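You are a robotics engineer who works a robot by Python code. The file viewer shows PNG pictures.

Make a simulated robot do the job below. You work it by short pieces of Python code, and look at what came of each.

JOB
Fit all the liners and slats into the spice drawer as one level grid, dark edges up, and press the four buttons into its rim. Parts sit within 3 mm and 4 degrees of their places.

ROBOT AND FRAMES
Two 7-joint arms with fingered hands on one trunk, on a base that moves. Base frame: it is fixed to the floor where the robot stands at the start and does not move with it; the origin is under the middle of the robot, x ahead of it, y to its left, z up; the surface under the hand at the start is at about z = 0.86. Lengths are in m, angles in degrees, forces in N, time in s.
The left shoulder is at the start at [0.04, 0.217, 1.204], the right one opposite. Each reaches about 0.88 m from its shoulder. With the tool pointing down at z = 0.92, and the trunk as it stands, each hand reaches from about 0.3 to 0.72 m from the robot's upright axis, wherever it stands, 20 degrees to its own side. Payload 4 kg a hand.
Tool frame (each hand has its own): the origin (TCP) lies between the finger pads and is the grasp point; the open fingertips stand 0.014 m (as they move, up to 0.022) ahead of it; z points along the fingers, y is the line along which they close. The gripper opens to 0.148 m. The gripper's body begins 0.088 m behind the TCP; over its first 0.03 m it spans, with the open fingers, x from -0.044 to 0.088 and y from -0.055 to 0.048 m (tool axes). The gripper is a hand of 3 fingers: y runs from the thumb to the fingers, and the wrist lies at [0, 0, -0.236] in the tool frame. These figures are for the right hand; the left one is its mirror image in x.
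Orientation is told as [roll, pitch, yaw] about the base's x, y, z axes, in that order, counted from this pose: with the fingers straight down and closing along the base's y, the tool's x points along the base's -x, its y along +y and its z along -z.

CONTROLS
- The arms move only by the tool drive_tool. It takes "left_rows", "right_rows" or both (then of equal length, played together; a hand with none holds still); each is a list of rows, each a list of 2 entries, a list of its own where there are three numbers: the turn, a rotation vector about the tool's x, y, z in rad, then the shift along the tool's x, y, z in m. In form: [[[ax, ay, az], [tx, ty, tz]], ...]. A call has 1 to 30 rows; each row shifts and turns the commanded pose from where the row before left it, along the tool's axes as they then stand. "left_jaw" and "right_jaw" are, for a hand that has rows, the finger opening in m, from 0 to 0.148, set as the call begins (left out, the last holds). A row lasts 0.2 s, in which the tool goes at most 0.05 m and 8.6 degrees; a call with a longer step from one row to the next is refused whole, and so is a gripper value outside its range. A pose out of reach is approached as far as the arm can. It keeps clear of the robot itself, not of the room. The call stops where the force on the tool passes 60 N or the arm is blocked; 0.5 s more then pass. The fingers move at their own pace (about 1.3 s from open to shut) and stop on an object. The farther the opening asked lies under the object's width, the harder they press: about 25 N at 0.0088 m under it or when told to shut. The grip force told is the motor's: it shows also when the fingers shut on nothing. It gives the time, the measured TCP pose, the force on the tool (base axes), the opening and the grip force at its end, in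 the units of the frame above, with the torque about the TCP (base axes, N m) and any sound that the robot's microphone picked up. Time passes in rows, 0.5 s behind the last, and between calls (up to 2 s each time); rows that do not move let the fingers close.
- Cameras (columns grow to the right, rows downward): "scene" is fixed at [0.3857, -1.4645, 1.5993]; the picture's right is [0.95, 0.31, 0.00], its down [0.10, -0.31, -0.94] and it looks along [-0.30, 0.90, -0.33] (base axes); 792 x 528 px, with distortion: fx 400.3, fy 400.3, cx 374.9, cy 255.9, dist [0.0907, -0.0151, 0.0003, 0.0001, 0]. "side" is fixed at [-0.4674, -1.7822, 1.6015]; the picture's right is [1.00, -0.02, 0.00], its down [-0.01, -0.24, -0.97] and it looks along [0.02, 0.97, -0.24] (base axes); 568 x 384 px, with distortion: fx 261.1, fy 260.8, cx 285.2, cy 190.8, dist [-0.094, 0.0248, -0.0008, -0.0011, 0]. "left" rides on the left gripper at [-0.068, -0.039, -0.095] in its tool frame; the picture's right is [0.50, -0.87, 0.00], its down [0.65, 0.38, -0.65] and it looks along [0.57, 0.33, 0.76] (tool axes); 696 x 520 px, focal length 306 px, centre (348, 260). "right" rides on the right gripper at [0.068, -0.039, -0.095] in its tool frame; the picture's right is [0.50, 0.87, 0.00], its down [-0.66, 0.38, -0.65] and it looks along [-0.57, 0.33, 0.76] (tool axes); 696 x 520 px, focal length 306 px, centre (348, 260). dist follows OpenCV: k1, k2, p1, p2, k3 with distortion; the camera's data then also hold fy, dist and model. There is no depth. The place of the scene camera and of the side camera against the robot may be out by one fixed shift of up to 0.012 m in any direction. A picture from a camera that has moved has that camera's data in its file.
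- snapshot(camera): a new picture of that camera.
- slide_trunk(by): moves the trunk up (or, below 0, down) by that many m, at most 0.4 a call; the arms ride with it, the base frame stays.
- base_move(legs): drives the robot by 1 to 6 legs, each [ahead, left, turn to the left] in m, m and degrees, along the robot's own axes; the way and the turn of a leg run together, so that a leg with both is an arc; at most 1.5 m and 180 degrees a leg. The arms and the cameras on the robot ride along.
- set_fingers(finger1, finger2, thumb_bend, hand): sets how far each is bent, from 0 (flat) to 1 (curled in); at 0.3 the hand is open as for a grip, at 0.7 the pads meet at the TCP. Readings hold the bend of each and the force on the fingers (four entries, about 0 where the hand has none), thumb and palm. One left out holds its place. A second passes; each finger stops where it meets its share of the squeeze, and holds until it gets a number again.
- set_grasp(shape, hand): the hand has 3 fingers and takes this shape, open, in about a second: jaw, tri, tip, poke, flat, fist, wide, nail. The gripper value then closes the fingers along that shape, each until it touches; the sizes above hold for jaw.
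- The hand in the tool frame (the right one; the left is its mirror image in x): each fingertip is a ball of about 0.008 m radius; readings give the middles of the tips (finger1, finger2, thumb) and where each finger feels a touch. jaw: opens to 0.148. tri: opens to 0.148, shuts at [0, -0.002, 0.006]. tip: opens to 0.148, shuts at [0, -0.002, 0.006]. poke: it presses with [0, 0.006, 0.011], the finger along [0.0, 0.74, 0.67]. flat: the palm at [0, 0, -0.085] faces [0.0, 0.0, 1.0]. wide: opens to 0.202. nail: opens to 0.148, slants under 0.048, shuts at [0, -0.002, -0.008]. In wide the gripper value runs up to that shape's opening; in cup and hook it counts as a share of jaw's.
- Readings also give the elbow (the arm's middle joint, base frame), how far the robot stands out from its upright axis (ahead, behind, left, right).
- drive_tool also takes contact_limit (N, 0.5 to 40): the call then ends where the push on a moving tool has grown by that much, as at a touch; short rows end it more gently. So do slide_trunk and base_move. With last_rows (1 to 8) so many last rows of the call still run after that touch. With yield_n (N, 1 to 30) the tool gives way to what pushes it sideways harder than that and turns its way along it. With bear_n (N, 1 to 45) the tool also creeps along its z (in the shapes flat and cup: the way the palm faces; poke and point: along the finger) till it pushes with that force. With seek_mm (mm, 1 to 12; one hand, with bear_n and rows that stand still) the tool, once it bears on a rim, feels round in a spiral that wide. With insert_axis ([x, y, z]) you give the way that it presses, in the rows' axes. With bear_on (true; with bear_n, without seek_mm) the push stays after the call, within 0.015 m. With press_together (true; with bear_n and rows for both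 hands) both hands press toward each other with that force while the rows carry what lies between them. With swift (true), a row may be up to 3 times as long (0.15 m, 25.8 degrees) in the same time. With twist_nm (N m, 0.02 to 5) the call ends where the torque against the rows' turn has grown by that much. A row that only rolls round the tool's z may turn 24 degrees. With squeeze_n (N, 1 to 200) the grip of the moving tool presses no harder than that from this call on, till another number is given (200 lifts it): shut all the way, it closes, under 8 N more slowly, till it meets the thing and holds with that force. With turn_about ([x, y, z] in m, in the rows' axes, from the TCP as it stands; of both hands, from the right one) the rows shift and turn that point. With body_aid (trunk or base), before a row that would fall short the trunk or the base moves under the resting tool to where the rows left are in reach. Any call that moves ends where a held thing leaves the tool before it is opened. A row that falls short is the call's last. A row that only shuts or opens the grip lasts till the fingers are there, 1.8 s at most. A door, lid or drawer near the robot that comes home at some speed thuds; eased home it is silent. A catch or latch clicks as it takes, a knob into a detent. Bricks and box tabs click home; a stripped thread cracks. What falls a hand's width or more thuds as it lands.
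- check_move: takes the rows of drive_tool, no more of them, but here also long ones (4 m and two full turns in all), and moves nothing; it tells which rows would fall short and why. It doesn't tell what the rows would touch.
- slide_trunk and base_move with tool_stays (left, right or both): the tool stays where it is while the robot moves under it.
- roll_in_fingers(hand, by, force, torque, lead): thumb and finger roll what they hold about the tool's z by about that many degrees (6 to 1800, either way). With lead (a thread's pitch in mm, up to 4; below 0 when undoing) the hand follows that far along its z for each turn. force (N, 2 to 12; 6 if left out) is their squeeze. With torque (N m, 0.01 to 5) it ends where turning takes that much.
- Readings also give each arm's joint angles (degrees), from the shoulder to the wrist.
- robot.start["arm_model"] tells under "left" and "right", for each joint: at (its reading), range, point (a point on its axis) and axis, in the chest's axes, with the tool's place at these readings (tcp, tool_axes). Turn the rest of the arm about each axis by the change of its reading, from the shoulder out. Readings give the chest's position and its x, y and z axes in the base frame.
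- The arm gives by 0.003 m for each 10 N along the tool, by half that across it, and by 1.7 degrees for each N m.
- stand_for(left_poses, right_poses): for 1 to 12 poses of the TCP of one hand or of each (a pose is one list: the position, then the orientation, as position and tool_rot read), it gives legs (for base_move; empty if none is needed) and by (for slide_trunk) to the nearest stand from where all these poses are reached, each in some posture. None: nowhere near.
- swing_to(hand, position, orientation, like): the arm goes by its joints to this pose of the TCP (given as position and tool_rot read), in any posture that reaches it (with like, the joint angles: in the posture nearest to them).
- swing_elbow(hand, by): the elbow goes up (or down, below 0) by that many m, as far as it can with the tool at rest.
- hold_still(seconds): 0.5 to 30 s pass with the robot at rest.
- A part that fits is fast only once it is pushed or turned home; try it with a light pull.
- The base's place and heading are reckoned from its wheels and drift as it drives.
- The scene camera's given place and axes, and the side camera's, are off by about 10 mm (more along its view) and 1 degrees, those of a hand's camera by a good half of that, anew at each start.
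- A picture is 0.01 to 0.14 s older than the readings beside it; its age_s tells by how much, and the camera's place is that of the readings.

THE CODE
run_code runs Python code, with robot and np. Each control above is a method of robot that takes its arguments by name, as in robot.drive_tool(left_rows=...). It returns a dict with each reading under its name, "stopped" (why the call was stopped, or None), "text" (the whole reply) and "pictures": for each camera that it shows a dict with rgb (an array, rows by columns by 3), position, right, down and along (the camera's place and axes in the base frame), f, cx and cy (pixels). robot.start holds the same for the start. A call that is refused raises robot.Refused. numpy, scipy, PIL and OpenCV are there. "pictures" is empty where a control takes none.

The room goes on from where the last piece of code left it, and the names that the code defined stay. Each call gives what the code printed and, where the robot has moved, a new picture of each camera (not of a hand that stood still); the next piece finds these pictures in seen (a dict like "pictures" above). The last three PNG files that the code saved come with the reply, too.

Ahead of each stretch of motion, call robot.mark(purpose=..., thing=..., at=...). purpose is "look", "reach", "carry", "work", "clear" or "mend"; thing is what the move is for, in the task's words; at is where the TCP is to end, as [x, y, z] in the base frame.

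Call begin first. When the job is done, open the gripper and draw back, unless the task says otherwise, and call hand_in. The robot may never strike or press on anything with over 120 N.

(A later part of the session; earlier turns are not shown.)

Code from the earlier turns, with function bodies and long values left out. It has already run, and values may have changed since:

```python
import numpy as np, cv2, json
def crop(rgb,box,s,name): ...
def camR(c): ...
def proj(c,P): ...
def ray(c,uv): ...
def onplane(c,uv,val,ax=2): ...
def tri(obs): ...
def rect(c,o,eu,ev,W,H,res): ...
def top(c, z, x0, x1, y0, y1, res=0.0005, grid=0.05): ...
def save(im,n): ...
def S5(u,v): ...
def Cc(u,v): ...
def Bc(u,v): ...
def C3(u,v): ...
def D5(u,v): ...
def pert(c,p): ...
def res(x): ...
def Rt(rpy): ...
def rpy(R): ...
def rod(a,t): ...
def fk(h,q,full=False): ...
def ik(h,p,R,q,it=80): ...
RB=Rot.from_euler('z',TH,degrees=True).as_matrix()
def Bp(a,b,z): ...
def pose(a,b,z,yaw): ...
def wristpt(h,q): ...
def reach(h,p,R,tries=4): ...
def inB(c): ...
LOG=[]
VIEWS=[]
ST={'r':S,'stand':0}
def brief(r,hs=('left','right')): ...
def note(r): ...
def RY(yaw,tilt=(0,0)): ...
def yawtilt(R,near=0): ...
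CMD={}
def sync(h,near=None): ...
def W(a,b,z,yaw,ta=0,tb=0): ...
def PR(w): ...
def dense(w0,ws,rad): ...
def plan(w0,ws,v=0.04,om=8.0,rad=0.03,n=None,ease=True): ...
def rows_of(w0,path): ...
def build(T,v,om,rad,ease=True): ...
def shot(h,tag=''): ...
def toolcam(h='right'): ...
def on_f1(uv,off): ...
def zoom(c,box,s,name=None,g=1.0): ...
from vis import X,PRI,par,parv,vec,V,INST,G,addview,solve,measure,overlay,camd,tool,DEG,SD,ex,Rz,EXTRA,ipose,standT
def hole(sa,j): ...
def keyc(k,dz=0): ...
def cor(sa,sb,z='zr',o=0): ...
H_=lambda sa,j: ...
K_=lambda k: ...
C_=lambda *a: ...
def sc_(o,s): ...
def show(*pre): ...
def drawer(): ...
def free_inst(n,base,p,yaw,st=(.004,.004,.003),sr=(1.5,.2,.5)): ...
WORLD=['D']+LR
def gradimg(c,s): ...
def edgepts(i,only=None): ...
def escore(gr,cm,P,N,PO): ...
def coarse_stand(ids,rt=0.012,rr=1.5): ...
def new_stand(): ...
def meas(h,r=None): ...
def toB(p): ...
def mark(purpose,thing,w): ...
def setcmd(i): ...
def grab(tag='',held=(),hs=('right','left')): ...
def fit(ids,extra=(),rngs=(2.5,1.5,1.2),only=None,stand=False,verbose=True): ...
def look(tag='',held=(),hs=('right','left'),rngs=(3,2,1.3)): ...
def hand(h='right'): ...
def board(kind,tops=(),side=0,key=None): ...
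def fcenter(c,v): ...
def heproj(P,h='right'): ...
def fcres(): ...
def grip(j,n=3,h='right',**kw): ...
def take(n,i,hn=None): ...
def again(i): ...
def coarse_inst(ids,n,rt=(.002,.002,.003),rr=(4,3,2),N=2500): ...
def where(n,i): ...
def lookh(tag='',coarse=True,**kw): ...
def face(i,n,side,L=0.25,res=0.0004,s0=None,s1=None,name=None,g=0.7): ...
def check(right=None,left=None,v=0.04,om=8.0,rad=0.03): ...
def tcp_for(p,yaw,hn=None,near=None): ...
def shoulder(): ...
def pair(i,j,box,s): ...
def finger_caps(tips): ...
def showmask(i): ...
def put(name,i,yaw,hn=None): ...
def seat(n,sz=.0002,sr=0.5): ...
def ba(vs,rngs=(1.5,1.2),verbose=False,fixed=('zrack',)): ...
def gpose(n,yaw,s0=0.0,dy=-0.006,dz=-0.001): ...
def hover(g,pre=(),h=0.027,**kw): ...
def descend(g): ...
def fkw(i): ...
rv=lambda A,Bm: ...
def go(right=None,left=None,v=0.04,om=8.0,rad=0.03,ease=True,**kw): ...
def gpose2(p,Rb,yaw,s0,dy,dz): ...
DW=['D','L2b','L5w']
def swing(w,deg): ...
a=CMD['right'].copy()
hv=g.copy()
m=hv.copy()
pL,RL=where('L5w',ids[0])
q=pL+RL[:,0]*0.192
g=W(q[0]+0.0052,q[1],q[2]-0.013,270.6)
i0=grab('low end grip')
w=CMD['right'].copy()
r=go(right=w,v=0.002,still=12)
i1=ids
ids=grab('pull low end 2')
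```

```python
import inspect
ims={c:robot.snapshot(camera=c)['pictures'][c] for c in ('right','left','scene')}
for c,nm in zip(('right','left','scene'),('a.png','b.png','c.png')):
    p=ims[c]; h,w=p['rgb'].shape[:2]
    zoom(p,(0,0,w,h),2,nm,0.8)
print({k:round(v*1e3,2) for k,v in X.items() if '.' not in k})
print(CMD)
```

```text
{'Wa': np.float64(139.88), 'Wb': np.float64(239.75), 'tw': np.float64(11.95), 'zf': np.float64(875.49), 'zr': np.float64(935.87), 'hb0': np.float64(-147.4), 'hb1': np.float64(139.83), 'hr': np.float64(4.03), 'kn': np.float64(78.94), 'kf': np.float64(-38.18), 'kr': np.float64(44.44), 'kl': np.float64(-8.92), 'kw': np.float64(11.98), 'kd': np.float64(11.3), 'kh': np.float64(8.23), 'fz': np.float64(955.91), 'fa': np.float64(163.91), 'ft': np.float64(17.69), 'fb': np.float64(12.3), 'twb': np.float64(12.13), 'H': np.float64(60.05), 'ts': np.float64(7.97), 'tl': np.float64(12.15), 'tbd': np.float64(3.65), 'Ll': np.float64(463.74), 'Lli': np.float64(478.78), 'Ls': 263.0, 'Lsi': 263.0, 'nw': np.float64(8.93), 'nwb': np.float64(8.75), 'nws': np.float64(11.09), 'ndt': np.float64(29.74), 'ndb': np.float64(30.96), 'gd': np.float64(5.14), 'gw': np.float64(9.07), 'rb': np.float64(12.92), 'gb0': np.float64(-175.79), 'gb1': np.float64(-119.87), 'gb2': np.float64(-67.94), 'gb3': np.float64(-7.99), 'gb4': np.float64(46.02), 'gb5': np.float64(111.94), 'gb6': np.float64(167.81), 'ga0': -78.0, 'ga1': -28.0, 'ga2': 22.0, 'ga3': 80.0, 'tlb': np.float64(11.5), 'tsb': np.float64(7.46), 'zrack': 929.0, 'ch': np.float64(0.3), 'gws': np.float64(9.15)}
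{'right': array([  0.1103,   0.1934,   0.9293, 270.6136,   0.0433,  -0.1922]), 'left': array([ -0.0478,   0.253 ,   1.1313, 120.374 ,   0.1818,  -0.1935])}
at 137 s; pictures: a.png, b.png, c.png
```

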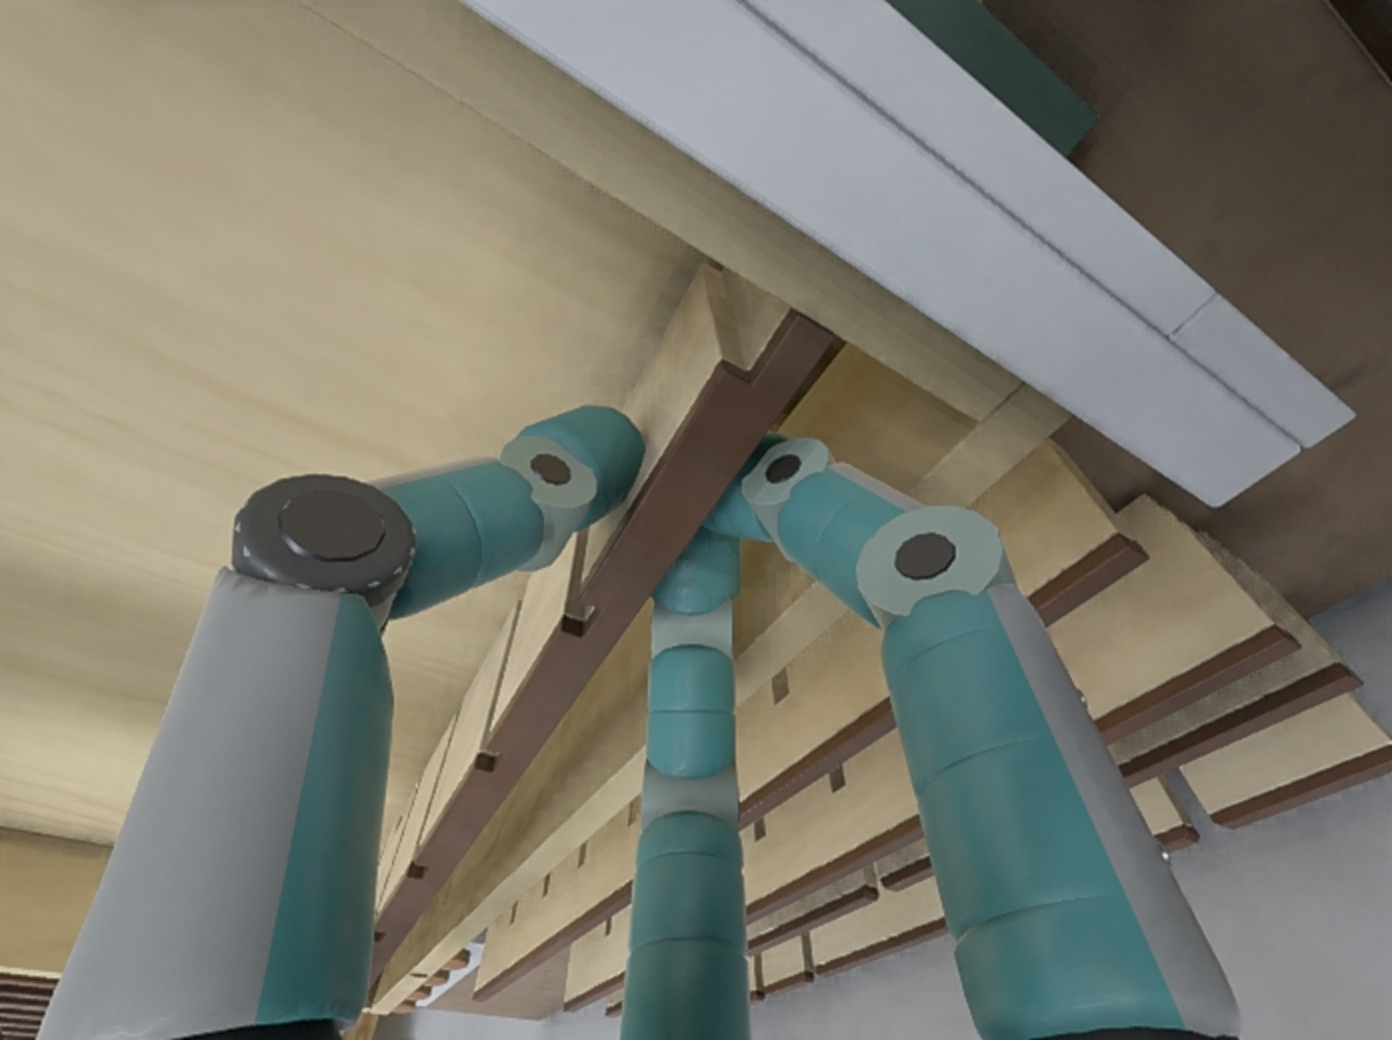

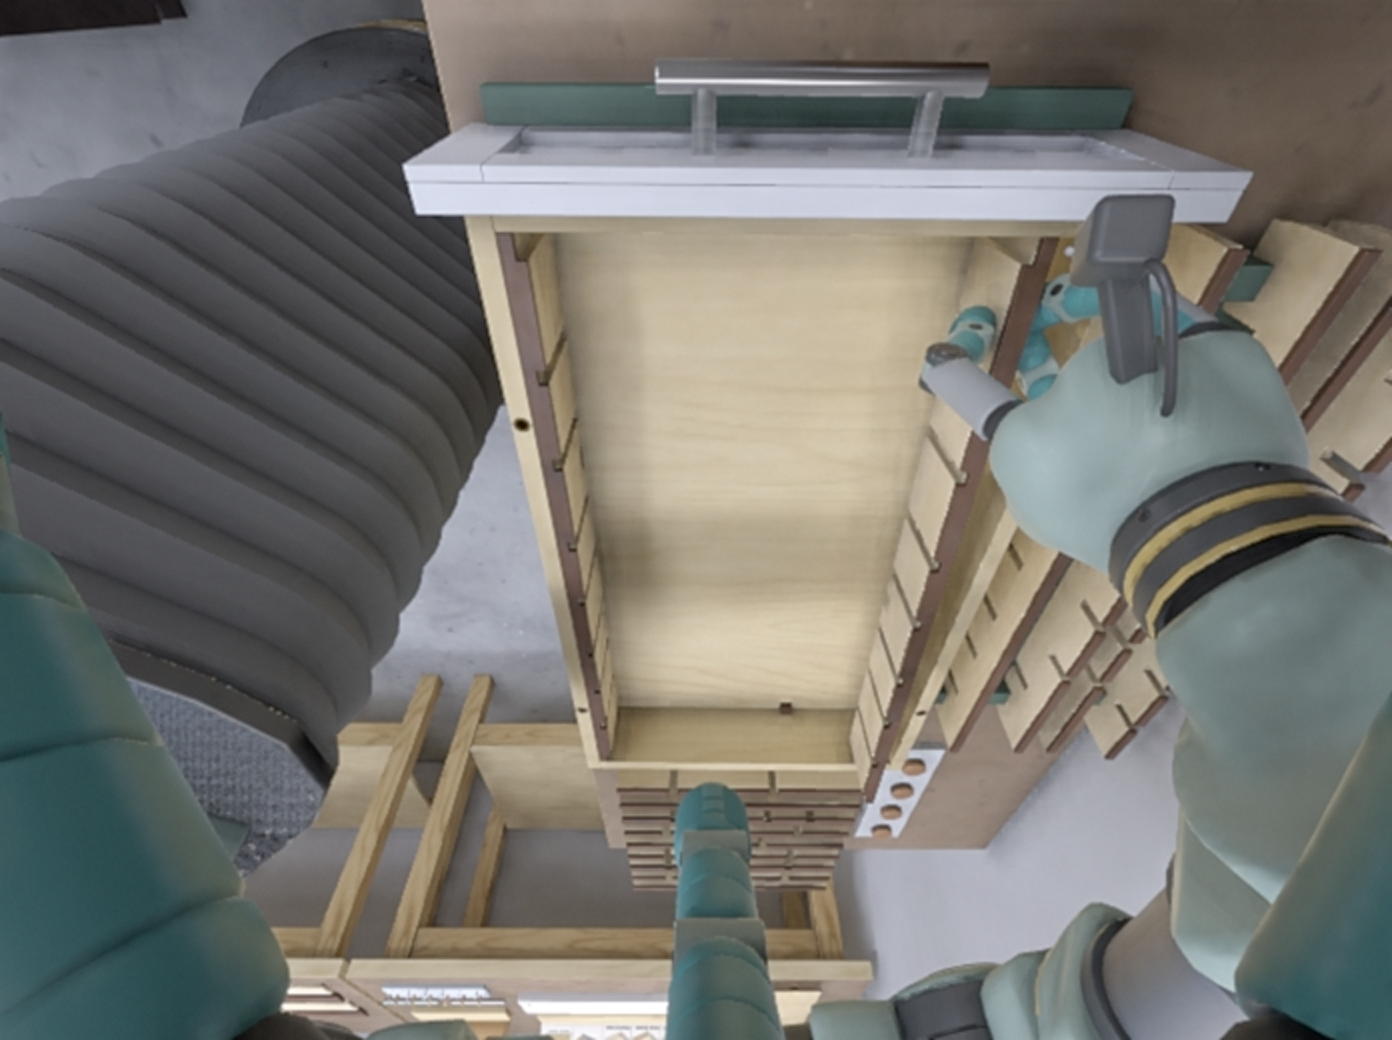

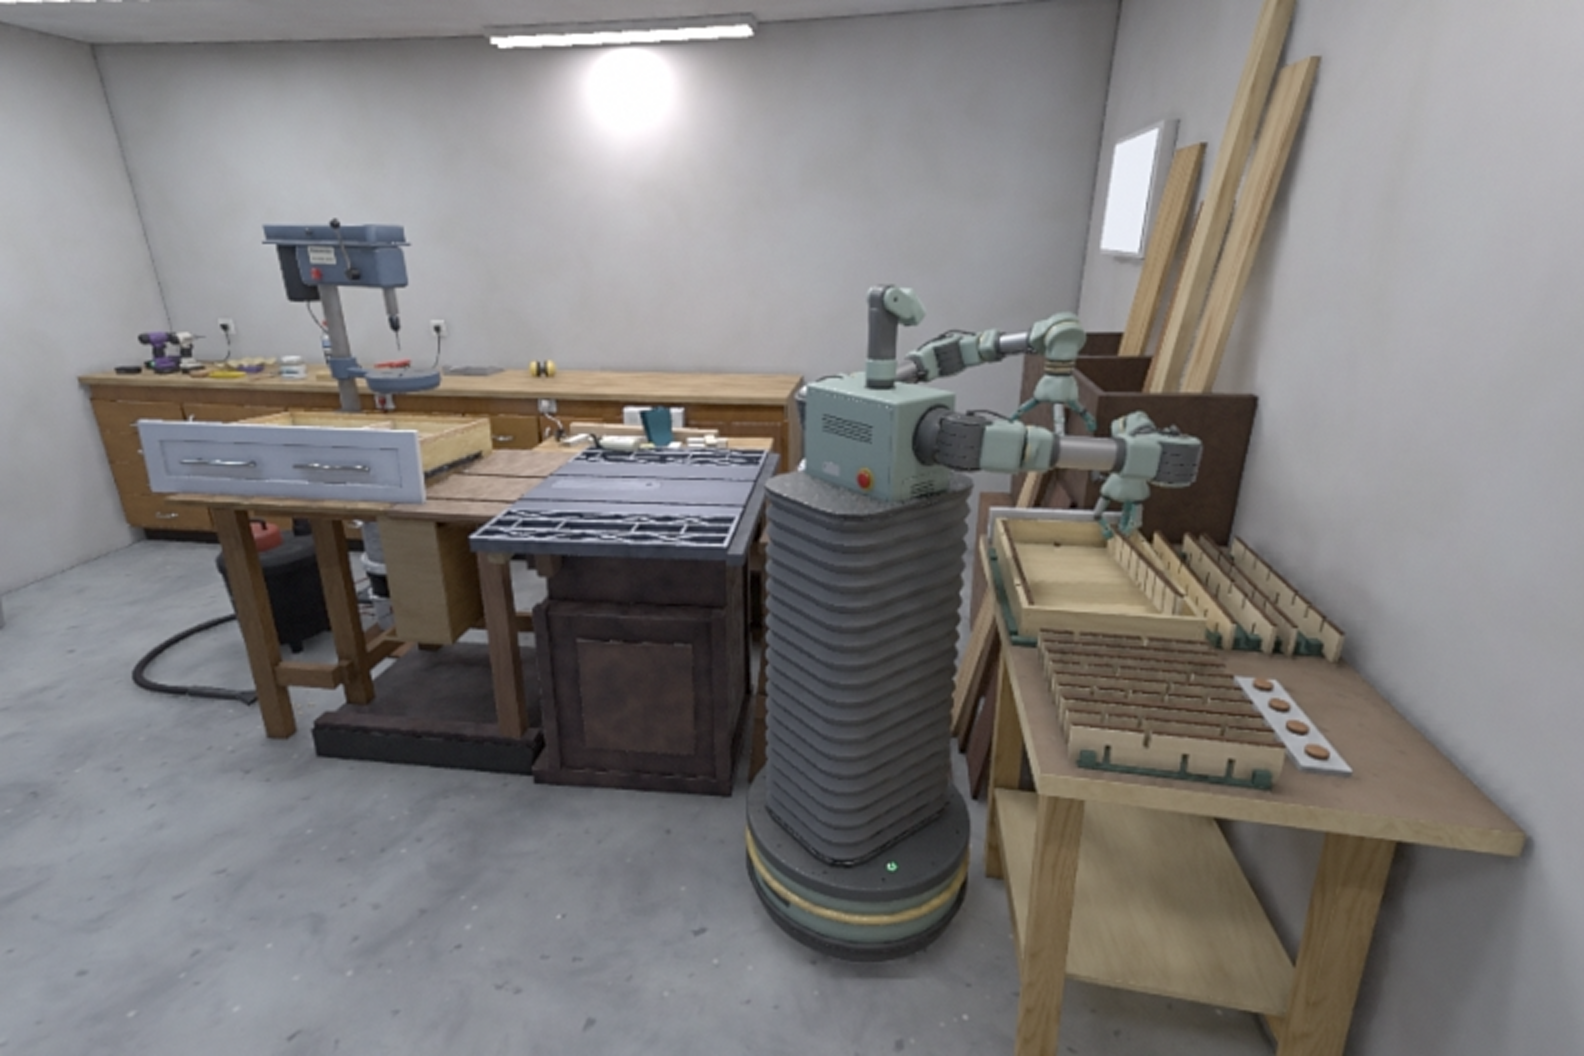

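```python
Rs,ts=standT(ST['stand'])
for r in LOG[-48:]:
    if 'right_position' not in r: continue
    p=Rs@(np.array(r['right_position'])@RB)+ts
    print('%.1f'%r['time_s'],(p*1e3).round(1),'F',(np.array(r['right_force'])@RB).round(1),'T',(np.array(r['right_torque'])@RB).round(2),'w',r['right_grip_width'],'tipz',[round(t[2]*1e3,1) for t in r['right_fingertips']],str(r['stopped'])[:40], r.get('sound',''))
print(ST['r']['text'])
print([(i,V[i]['hand'],VIEWS[i].get('tag')) for i in range(50,76) if i in V])
```

```text
30.7 [-113.2    6.6  987.1] F [-0.2 -0.3 -2.4] T [ 0.01  0.04 -0.01] w 0.0194 tipz [2.6, 1.4, 3.5] None 
34.4 [-111.6    4.9  933.9] F [ 0.5 -0.5 -0.2] T [-0.01  0.05  0.01] w 0.0194 tipz [2.6, 1.4, 3.5] None 
36.0 [-111.1    4.8  933.7] F [-0.6  0.5 -0.8] T [ 0.01 -0.    0.01] w 0.0343 tipz [5.3, 5.7, 5.6] None 
37.9 [-24.3   3.  966.1] F [-0.7 -0.1 -0.3] T [-0.02  0.   -0.04] w 0.035 tipz [5.3, 6.0, 5.6] None 
38.8 [-24.5   3.  966.2] F [-0.  -0.2  0.4] T [0.   0.02 0.01] w 0.1728 tipz [-10.8, -10.3, -9.1] None 
40.8 [-32.9   3.3 875.7] F [-0.  -0.3 -0.5] T [-0.01  0.01  0.02] w 0.1998 tipz [-11.5, -11.8, -12.9] None 
45.0 [-63.9   2.3 874.7] F [ 4.8  0.4 -1.3] T [ 0.11 -0.03  0.12] w 0.1996 tipz [-11.3, -12.4, -12.9] stopped in row 16 (right hand): the forc 
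46.7 [-31.2   2.6 983.2] F [-0.   0.6  0.7] T [-0.01 -0.01  0.  ] w 0.1993 tipz [-11.8, -11.3, -12.9] None 
51.9 [ 213.5    4.9 1028.8] F [-0.2  0.5 -0.3] T [0.01 0.01 0.03] w 0.0297 tipz [6.7, 6.0, 5.8] None 
55.4 [ 213.7   -5.8 1029.5] F [-1.   0.   0.8] T [0.01 0.02 0.01] w 0.0297 tipz [6.7, 6.0, 5.8] None 
57.2 [330.3   4.4 955.5] F [ 0.2  0.4 -0.8] T [0.   0.03 0.01] w 0.0266 tipz [5.7, 6.5, 6.0] None 
60.0 [329.7   2.8 928.4] F [-0.2  0.8 -0.1] T [-0.01  0.01  0.  ] w 0.0266 tipz [5.7, 6.5, 6.0] None 
61.4 [329.    3.1 928.9] F [-0.4 -0.8 -0.3] T [-0.    0.05  0.03] w 0.0133 tipz [3.9, 2.7, 6.1] None 
62.8 [332.7   2.1 954.7] F [-0.3 -0.6 -1.9] T [0.01 0.01 0.01] w 0.0128 tipz [3.9, 2.4, 5.5] None 
66.7 [ 112.4    1.8 1013.1] F [-0.3  0.  -2. ] T [ 0.02 -0.01 -0.01] w 0.0128 tipz [4.3, 2.4, 5.5] None 
68.0 [111.6   4.5 999.3] F [ 0.2 -0.1 -2.2] T [ 0.05  0.02 -0.02] w 0.0128 tipz [4.3, 2.4, 5.5] None 
70.1 [113.4   1.6 982.5] F [-0.5 -0.  -1.9] T [ 0.01 -0.    0.02] w 0.0128 tipz [4.3, 2.4, 5.5] None 
72.7 [114.4   3.6 953.6] F [-1.8  5.6 -8.3] T [-0.01  0.   -0.06] w 0.0128 tipz [4.4, 2.2, 5.5] stopped in row 10 (right hand): the forc 
75.2 [112.5   3.6 951.8] F [-4.5  2.7  0.9] T [-0.02  0.02  0.  ] w 0.0135 tipz [4.4, 2.2, 4.7] stopped in row 10 (right hand): the forc 
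77.3 [111.9   3.3 952.1] F [0.4 0.4 0.2] T [ 0.03 -0.01 -0.02] w 0.0329 tipz [5.7, 4.7, 6.3] None 
79.9 [ 115.7 -198.7  989.4] F [-0.2 -0.2  0.1] T [ 0.01  0.03 -0.01] w 0.0329 tipz [5.7, 5.9, 6.3] None 
81.5 [ 113.8 -196.5  967. ] F [-0.1  0.9 -0.6] T [-0.   -0.02  0.  ] w 0.0329 tipz [5.7, 5.9, 6.3] None 
83.4 [ 114.6 -198.2  965.8] F [ 1.5 -0.1  0.4] T [-0.02 -0.03 -0.06] w 0.015 tipz [3.5, 4.3, 5.6] None 
86.8 [ 113.6 -195.2  940.8] F [-2.3  0.6 24.2] T [ 0.01  0.14 -0.06] w 0.0159 tipz [2.2, 3.4, 3.8] None 
87.8 [ 114.2 -195.1  941.6] F [-1.9  3.   5.2] T [ 0.    0.09 -0.07] w 0.0154 tipz [2.2, 3.4, 4.1] None 
90.2 [ 112.8 -196.2  941.6] F [ 0.1  0.1 -0.6] T [-0.03  0.01 -0.02] w 0.0326 tipz [6.2, 5.8, 5.8] None 
93.0 [109.2   3.6 974.8] F [-1.   0.3 -0.7] T [-0.02  0.02 -0.03] w 0.0326 tipz [6.2, 5.8, 5.8] None 
93.9 [109.3   3.6 975. ] F [-0.4 -0.1  0.8] T [ 0.02 -0.   -0.03] w 0.0281 tipz [6.4, 5.6, 6.4] None 
96.1 [104.2   2.4 950.7] F [ 1.  -0.2  0.4] T [-0.01 -0.05 -0.04] w 0.0285 tipz [5.7, 6.5, 6.4] None 
97.1 [100.3   4.1 947.8] F [-7.9  1.8  0.7] T [ 0.11 -0.1   0.  ] w 0.0214 tipz [6.2, 5.9, -0.3] None 
97.9 [102.2   3.3 951.3] F [-3.2  0.6 -0.2] T [-0.01  0.04 -0.01] w 0.0334 tipz [6.2, 6.5, 2.0] None 
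99.3 [105.    3.  948.6] F [-15.1   0.5   4.2] T [-0.    0.04  0.05] w 0.0267 tipz [7.2, 5.8, 2.1] None 
100.6 [112.8   3.  948. ] F [-1.   1.7  0.3] T [ 0.01 -0.02 -0.04] w 0.022 tipz [4.2, 3.3, 4.6] None 
102.6 [113.7   3.8 955.5] F [ -0.4  -0.5 -17.1] T [-0.01 -0.11 -0.06] w 0.0163 tipz [3.9, 0.3, 5.0] None 
105.2 [114.    2.8 954.4] F [-0.6  0.5  0. ] T [-0.01 -0.02  0.  ] w 0.0338 tipz [5.9, 4.8, 6.2] None 
107.7 [ 113.4 -193.5  992.6] F [ 0.7  1.8 -0.2] T [ 0.01 -0.01 -0.02] w 0.034 tipz [5.9, 5.7, 6.2] None 
110.2 [ 114.6 -194.   946.9] F [ 0.3  0.1 -0.6] T [ 0.02 -0.02  0.  ] w 0.034 tipz [5.9, 5.7, 6.2] None 
112.2 [ 114.3 -194.7  945.6] F [ 1.3 -0.7 -0.3] T [ 0.01  0.05 -0.04] w 0.0129 tipz [3.3, 4.3, 4.8] None 
114.2 [ 116.2 -193.   960.4] F [ -3.4   3.9 -17. ] T [-0.04 -0.06 -0.07] w 0.0124 tipz [3.6, 4.0, 5.9] None 
116.6 [ 115.2 -195.7  948. ] F [ 0.3  0.9 -8.8] T [-0.04 -0.04 -0.02] w 0.0124 tipz [3.6, 4.0, 5.9] None 
119.8 [ 103.9 -196.4  953.5] F [ 15.5  -0.8 -11.3] T [-0.01 -0.02 -0.01] w 0.0095 tipz [4.2, 6.8, 2.9] stopped in row 14 (right hand): the forc 
121.3 [ 110.7 -195.   952.2] F [-3.   0.1 -2.1] T [0.01 0.06 0.  ] w 0.0102 tipz [4.6, 5.4, 4.3] None 
124.2 [ 110.1 -195.1  956.6] F [ 0.7 -0.   0.5] T [-0.02  0.01  0.01] w 0.0372 tipz [6.2, 5.6, 4.9] None 
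127.4 [109.8 191.5 960. ] F [ 0.1 -0.3 -0.2] T [-0.02  0.01 -0.05] w 0.0311 tipz [6.5, 5.5, 6.4] None 
129.3 [111.1 193.3 925.6] F [ 0.3 -0.6  0.1] T [-0.04  0.03 -0.02] w 0.0311 tipz [6.5, 5.5, 6.4] None 
132.0 [112.1 193.9 924.1] F [ 2.2  1.1 -2.5] T [ 0.02 -0.03 -0.02] w 0.0121 tipz [4.5, 4.7, 4.4] None 
134.0 [110.3 193.9 926.5] F [  1.7   3.2 -12. ] T [ 0.02 -0.09 -0.03] w 0.012 tipz [4.5, 4.7, 4.4] None 
137.3 [112.  192.7 926.9] F [  3.2   4.5 -13.1] T [ 0.04 -0.13 -0.04] w 0.012 tipz [4.5, 4.7, 4.4] None 
time_s: 137.3
left_position: [0.4411, 0.4755, 1.131]
left_tool_rot: [-0.1, -0.1, 127.2]
left_force: [-0.5, 0.1, 0.5]
left_mean force: [0.19, -0.19, 0.0]
left_torque: [-0.01, 0.0, 0.01]
left_grip_width: 0.2013
left_gripper_force: 0.1
left_shape: wide
left_bend: [0.05, 0.05, 0.0]
left_finger forces: [0.0, 0.0, 0.1, 0.0, 0.0, 0.0]
left_fingertips: [[-0.0953, 0.0555, -0.0126], [0.0953, 0.0551, -0.0124], [-0.0001, -0.1092, -0.0143]]
left_joint angles: [104.7, -8.1, -79.1, 71.1, -125.4, 128.5, 18.9]
left_elbow: [0.1793, 0.5693, 1.3069]
right_position: [0.6052, 0.4354, 0.9273]
right_tool_rot: [0.2, 0.1, -82.4]
right_force: [2.5, 4.9, -13.1]
right_mean force: [1.63, 4.63, -13.0]
right_torque: [0.06, -0.12, -0.04]
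right_grip_width: 0.012
right_gripper_force: 25.1
right_shape: wide
right_bend: [0.71, 0.71, 0.64]
right_finger forces: [0.0, 0.0, 0.0, 0.0, 20.3, 0.1]
right_fingertips: [[0.0051, 0.0037, 0.0045], [-0.0046, 0.0041, 0.0047], [-0.0006, -0.0179, 0.0044]]
right_touch: [-, -, [0.0001, -0.0127, 0.0046]]
right_joint angles: [84.5, 47.8, -89.0, 95.3, -127.9, 105.5, -119.4]
right_elbow: [0.62, 0.1543, 1.1853]
right joints allow a turn about the tool's z of: [310.0, -60.0]
trunk travel left (down, up): [-0.379, 0.126]
robot x, y, heading: [0.0624, 0.1789, 53.9]
stands out: [0.579, 0.276, 0.276, 0.539]
chest position: [0.0721, 0.1836, 1.2077]
chest axes: [[0.5876, 0.8091, -0.0074], [-0.8091, 0.5877, 0.0026], [0.0065, 0.0044, 1.0]]
[(50, 'right', 'pressed'), (51, 'left', 'pressed'), (52, 'right', 'over middle again'), (53, 'left', 'over middle again'), (54, 'right', 'wide grip'), (55, 'left', 'wide grip'), (56, 'right', 'regrip'), (57, 'left', 'regrip'), (58, 'right', 'freeing'), (59, 'left', 'freeing'), (60, 'right', 'over high end'), (61, 'left', 'over high end'), (62, 'right', 'pull end'), (63, 'left', 'pull end'), (64, 'right', 'set back'), (65, 'left', 'set back'), (66, 'right', 'swung'), (67, 'left', 'swung'), (68, 'right', 'over low end'), (69, 'left', 'over low end'), (70, 'right', 'low end grip'), (71, 'left', 'low end grip'), (72, 'right', 'pull low end'), (73, 'left', 'pull low end'), (74, 'right', 'pull low end 2'), (75, 'left', 'pull low end 2')]
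at 137 s; pictures: none, as the robot has not moved
```

```python
for r in LOG[-38:]:
    if 'right_position' not in r: continue
    if r['right_gripper_force']>5: print('%.1f'%r['time_s'],r['right_finger forces'],r['right_touch'] if 'right_touch' in r else '',(np.array(r['right_fingertips'])[:,1]*1e3).round(1), r['stopped'])
def rot180(a): return a[::-1,::-1].copy()
a=np.hstack([zoom(V[60],(0,0,696,520),1,None,0.8),zoom(V[66],(0,0,696,520),1,None,0.8)]); b=np.hstack([zoom(V[62],(0,0,696,520),1,None,0.8),zoom(V[68],(0,0,696,520),1,None,0.8)])
save(np.vstack([a,b]),'a.png')
zoom(V[68],(300,60,520,260),6,'b.png',0.8)
zoom(V[75],(400,330,480,420),12,'c.png',0.8)
```

```text
61.4 [17.7, 0.1, 0.0, 0.0, 16.2, 0.1] [[0.0011, 0.0025, 0.0038], None, [0.0002, -0.0117, 0.0062]] [  5.7   4.6 -17.6] None
62.8 [0.0, 0.1, 0.1, 0.0, 22.7, 0.1] [None, None, [0.0001, -0.0119, 0.0044]] [  5.7   4.6 -16.4] None
66.7 [0.0, 0.1, 0.0, 0.1, 22.6, 0.0] [None, None, [0.0003, -0.0114, 0.0047]] [  6.4   4.6 -16.4] None
68.0 [0.0, 0.0, 0.0, 0.1, 22.5, 0.0] [None, None, [0.0004, -0.0118, 0.0055]] [  6.4   4.6 -16.4] None
70.1 [0.0, 0.0, 0.0, 0.0, 22.7, 0.0] [None, None, [-0.0002, -0.0125, 0.0052]] [  6.4   4.6 -16.4] None
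72.7 [0.1, 0.1, 0.1, 0.0, 23.1, 0.0] [None, None, [0.0005, -0.0124, 0.0055]] [  4.9   5.4 -16.4] stopped in row 10 (right hand): the force on the tool changed by as much as was asked; the commanded pose now lies on the row's line, as far along as the tool got
75.2 [0.1, 0.1, 0.0, 0.1, 27.8, 0.1] [None, None, [-0.0003, -0.0119, 0.0059]] [  4.9   5.4 -15.5] stopped in row 10 (right hand): the force on the tool changed by as much as was asked; the commanded pose now lies on the row's line, as far along as the tool got
83.4 [0.1, 24.0, 0.0, 0.0, 21.6, 0.1] [None, [-0.0015, 0.0036, 0.0035], [-0.0003, -0.0106, 0.0055]] [  5.9   5.6 -16.2] None
86.8 [0.0, 0.1, 0.0, 0.0, 30.5, 0.0] [None, None, [0.0006, -0.011, 0.0028]] [  6.2   6.6 -15.3] None
87.8 [0.0, 0.0, 0.0, 0.1, 25.8, 0.1] [None, None, [-0.0001, -0.0111, 0.0035]] [  6.2   6.6 -16.8] None
97.1 [7.8, 7.5, 0.0, 0.0, 23.4, 0.0] [[0.028, 0.0137, 0.0074], [-0.0276, 0.0137, 0.0057], [-0.0002, 0.0026, -0.0002]] [18.9 20.2 -3.3] None
100.6 [4.8, 0.0, 0.1, 0.0, 7.0, 0.1] [[0.0069, -0.0004, 0.0041], None, [0.0003, -0.0119, 0.0049]] [  6.9   9.9 -17.3] None
102.6 [25.8, 0.0, 0.1, 0.1, 23.4, 0.0] [[0.0014, 0.0032, 0.0042], None, [0.0002, -0.0103, 0.0049]] [  6.1   5.2 -15.7] None
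112.2 [0.0, 25.3, 0.0, 0.0, 22.4, 0.1] [None, [-0.0013, 0.0032, 0.0041], [0.0006, -0.011, 0.0046]] [  5.6   6.2 -16.2] None
114.2 [0.1, 0.1, 0.0, 0.0, 23.6, 0.0] [None, None, [-0.0001, -0.0125, 0.0057]] [  4.5   5.3 -17.2] None
116.6 [0.0, 0.0, 0.0, 0.0, 22.6, 0.0] [None, None, [-0.0007, -0.0115, 0.0061]] [  4.5   5.3 -17.2] None
119.8 [29.4, 33.6, 0.0, 0.0, 18.4, 0.0] [[0.0033, 0.012, 0.0048], [-0.0012, 0.0114, 0.0066], [-0.0011, -0.002, 0.0016]] [12.7 13.8 -6.8] stopped in row 14 (right hand): the force on the tool changed by as much as was asked; the commanded pose now lies on the row's line, as far along as the tool got
121.3 [0.1, 0.0, 0.0, 0.0, 29.6, 0.0] [None, None, [0.0005, -0.0078, 0.0044]] [  8.6   9.2 -11.6] None
132.0 [0.1, 0.0, 0.0, 0.0, 21.8, 0.0] [None, None, [-0.0002, -0.0124, 0.0051]] [  3.7   4.1 -17.9] None
134.0 [0.0, 0.0, 0.0, 0.0, 20.5, 0.0] [None, None, [0.0001, -0.0139, 0.0046]] [  3.7   4.1 -17.9] None
137.3 [0.0, 0.0, 0.0, 0.0, 20.3, 0.1] [None, None, [0.0001, -0.0127, 0.0046]] [  3.7   4.1 -17.9] None
at 137 s; pictures: a.png, b.png, c.png
```

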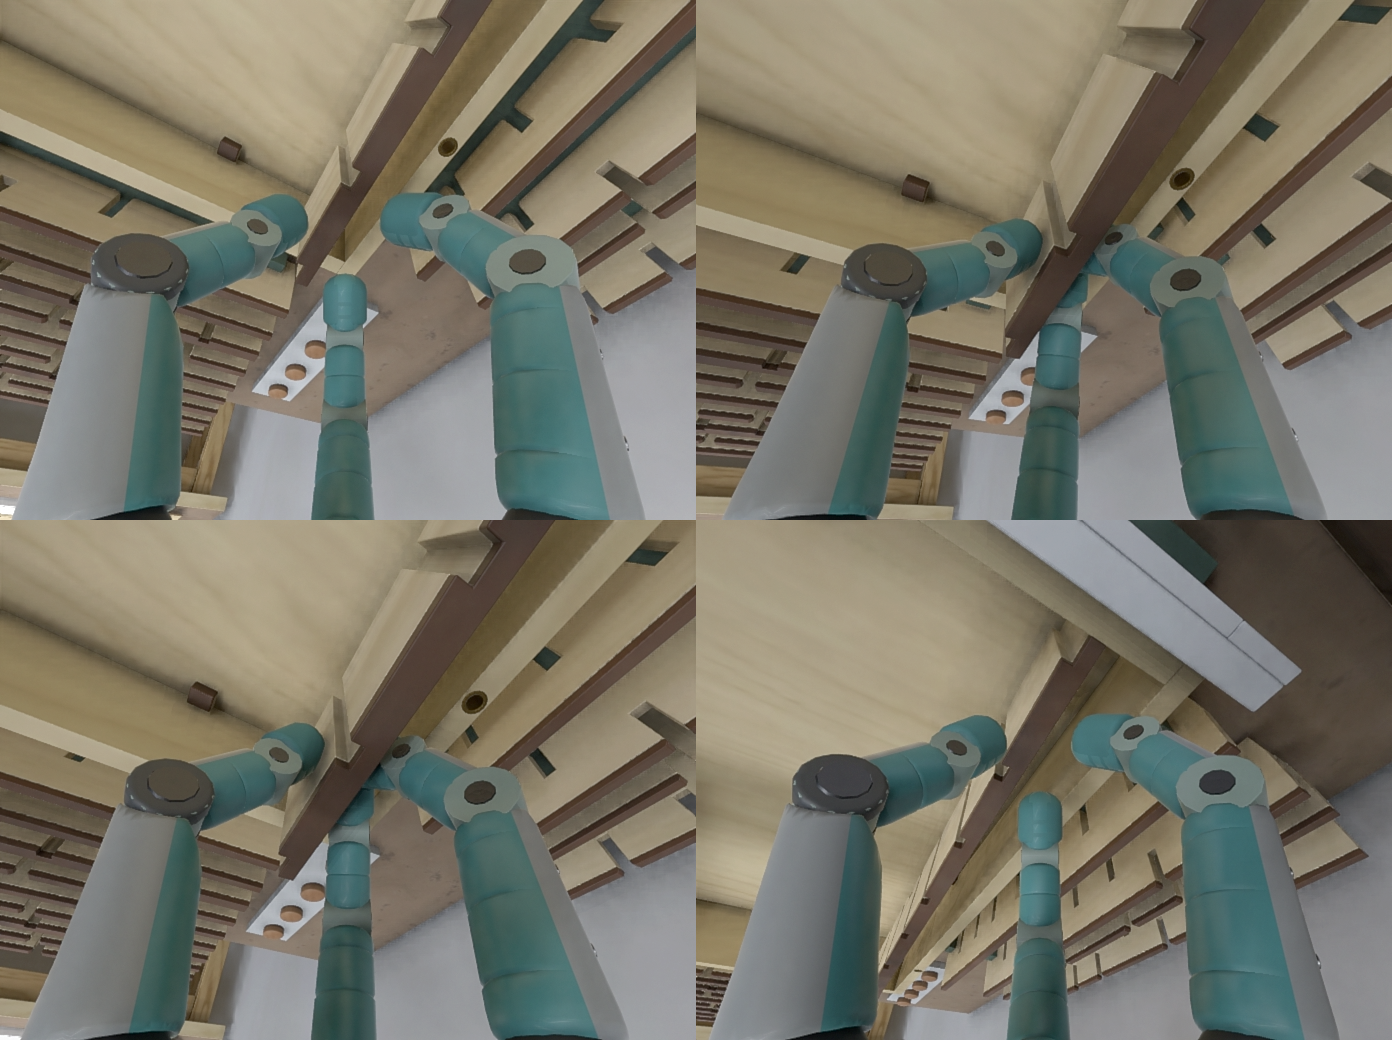

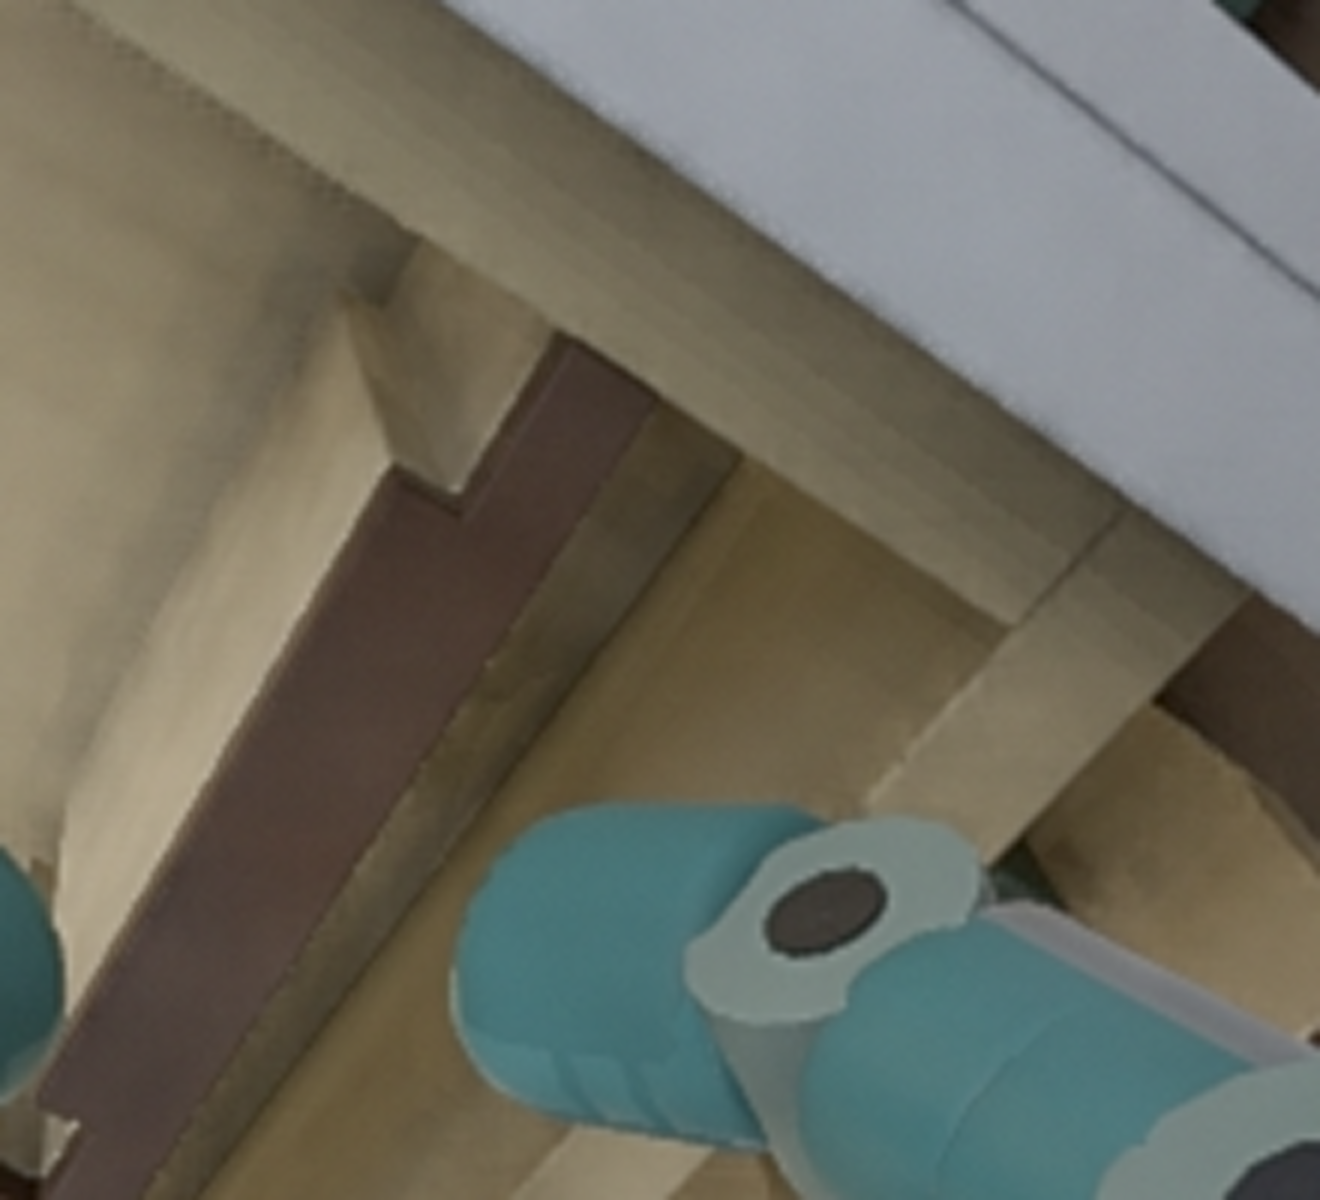

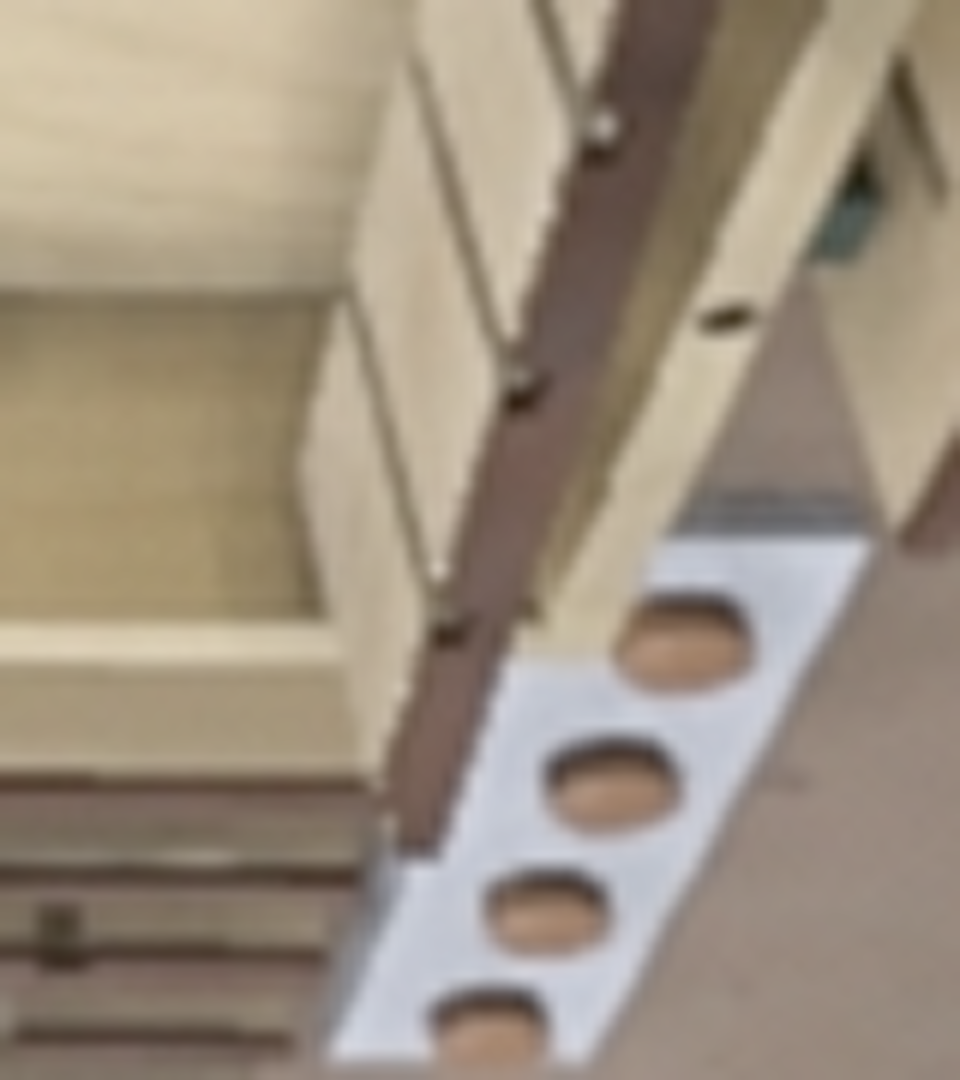

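```python
w=CMD['right'].copy(); w[0]-=0.022; w[2]-=0.002; w[1]-=0.0012; w[3]+=1.2
mark('mend','far long liner',w)
r=go(right=[w],v=0.003,contact_limit=32,still=2); hand()
```

```text
t=139.9 right cmd [0.0883 0.1922 0.9273] [271.81   0.04  -0.19] err [12.3  0.4  0.8 -0.5  0.5 -0.8] F [ 25.6   3.8 -11.2] T [ 0.   -0.17  0.  ] w 0.0078 g 24.8 q [  85   48  -89   99 -129  106 -116]
  tips [[5.2, 13.8, 6.6], [-3.2, 12.3, 6.6], [0.0, -9.0, 1.2]] ff [38.2, 37.4, 0.1, 0.1, 13.4, 0.1] w 0.0078 g 24.8 [('right_touch', [[0.003, 0.0106, 0.0069], [-0.0023, 0.0098, 0.0072], [-0.0002, -0.0041, 0.0018]])]
at 140 s; pictures: scene, right, side
```

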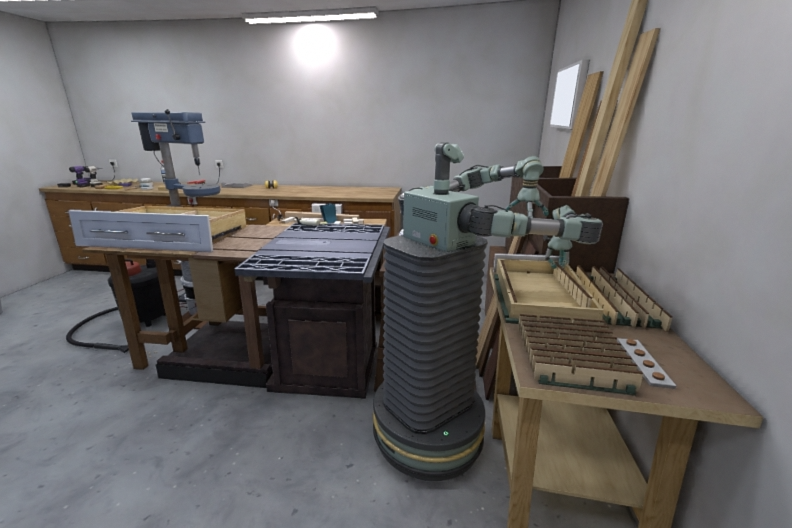

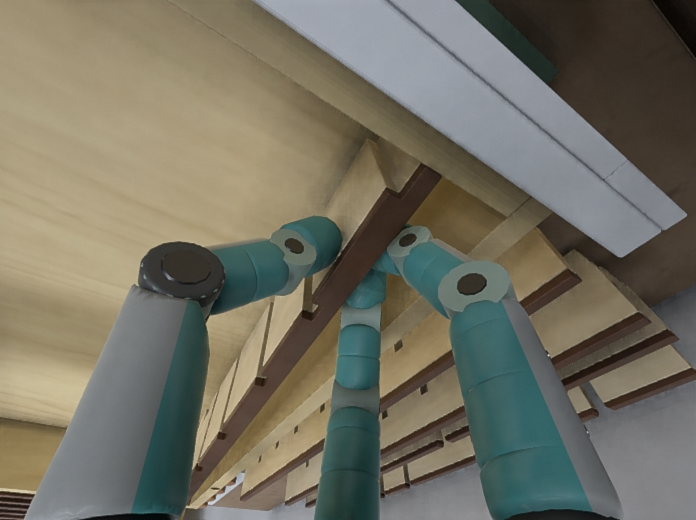

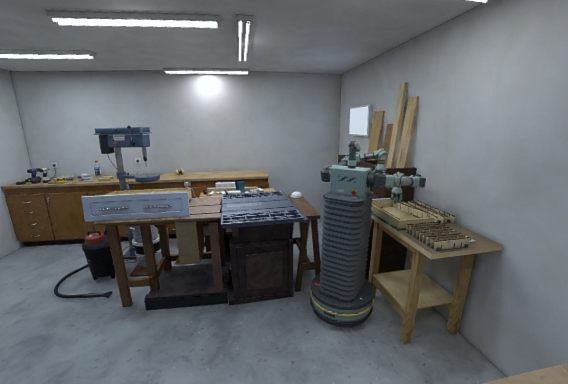

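```python
def dup(n,new,st=(.003,.001,.003),sr=(4,1,.6)):
    I=INST[n]; INST[new]=dict(I); parv(new+'.t',vec(n+'.t',3),list(st),True); parv(new+'.r',vec(n+'.r',3),list(np.array(sr)*DEG),True)
    WORLD[WORLD.index(n)]=new
    DW[:]=[new if x==n else x for x in DW]
where('L5w',75)
dup('L5w','L5x')
ids=grab('side push low end')
fit(ids,only=['D','L2b'],rngs=(5,3,2,1.3))
fit(ids,extra=['L5x'],only=DW,rngs=(5,3,2,1.3))
where('L5x',ids[0]); show('L5x.', 'v%d.'%ids[0],'v%d.'%ids[1])
save(overlay(ids[0],s=2),'a.png'); save(overlay(ids[1],box=(180,0,696,460),s=2),'b.png')
```

```text
L5w top-mid [106.5   1.3 955.5] yaw 90.60 up tilt(a,b) 0.41 4.60 bottom ends [ 108.5 -234.7  914.3] [103.7 227.8 877.1]
view 76 right n 421 med 0.34 >1px 0.06 dt [ 1.1  1.1 -0.9] dr [-0.01  0.09 -0.01] 
view 77 left n 653 med 0.14 >1px 0.00 dt [ 1.1  0.8 -0.6] dr [ 0.06  0.07 -0.13] 
view 76 right n 598 med 0.16 >1px 0.04 dt [ 1.4  1.1 -1.1] dr [-0.02  0.07 -0.03] 
view 77 left n 762 med 0.15 >1px 0.00 dt [ 1.1  0.8 -0.6] dr [ 0.07  0.07 -0.13] 
  L5x top-mid [106.5   1.1 955.4] yaw 90.53 up tilt(a,b) 0.06 4.64 bottom ends [ 108.6 -235.   914.4] [104.4 227.5 876.8]
L5x.t0=106.55(0.14)  L5x.t1=1.11(0.30)  L5x.t2=955.40(0.24)  L5x.r0=0.10(0.15)  L5x.r1=4.65(0.06)  L5x.r2=0.52(0.03)  v76.t0=1.42(0.09)  v76.t1=1.08(0.01)  v76.t2=-1.09(0.06)  v76.r0=-0.02(0.02)  v76.r1=0.07(0.05)  v76.r2=-0.03(0.02)  v77.t0=1.13(0.20)  v77.t1=0.84(0.07)  v77.t2=-0.58(0.14)  v77.r0=0.07(0.02)  v77.r1=0.07(0.04)  v77.r2=-0.13(0.02)
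at 140 s; pictures: a.png, b.png
```

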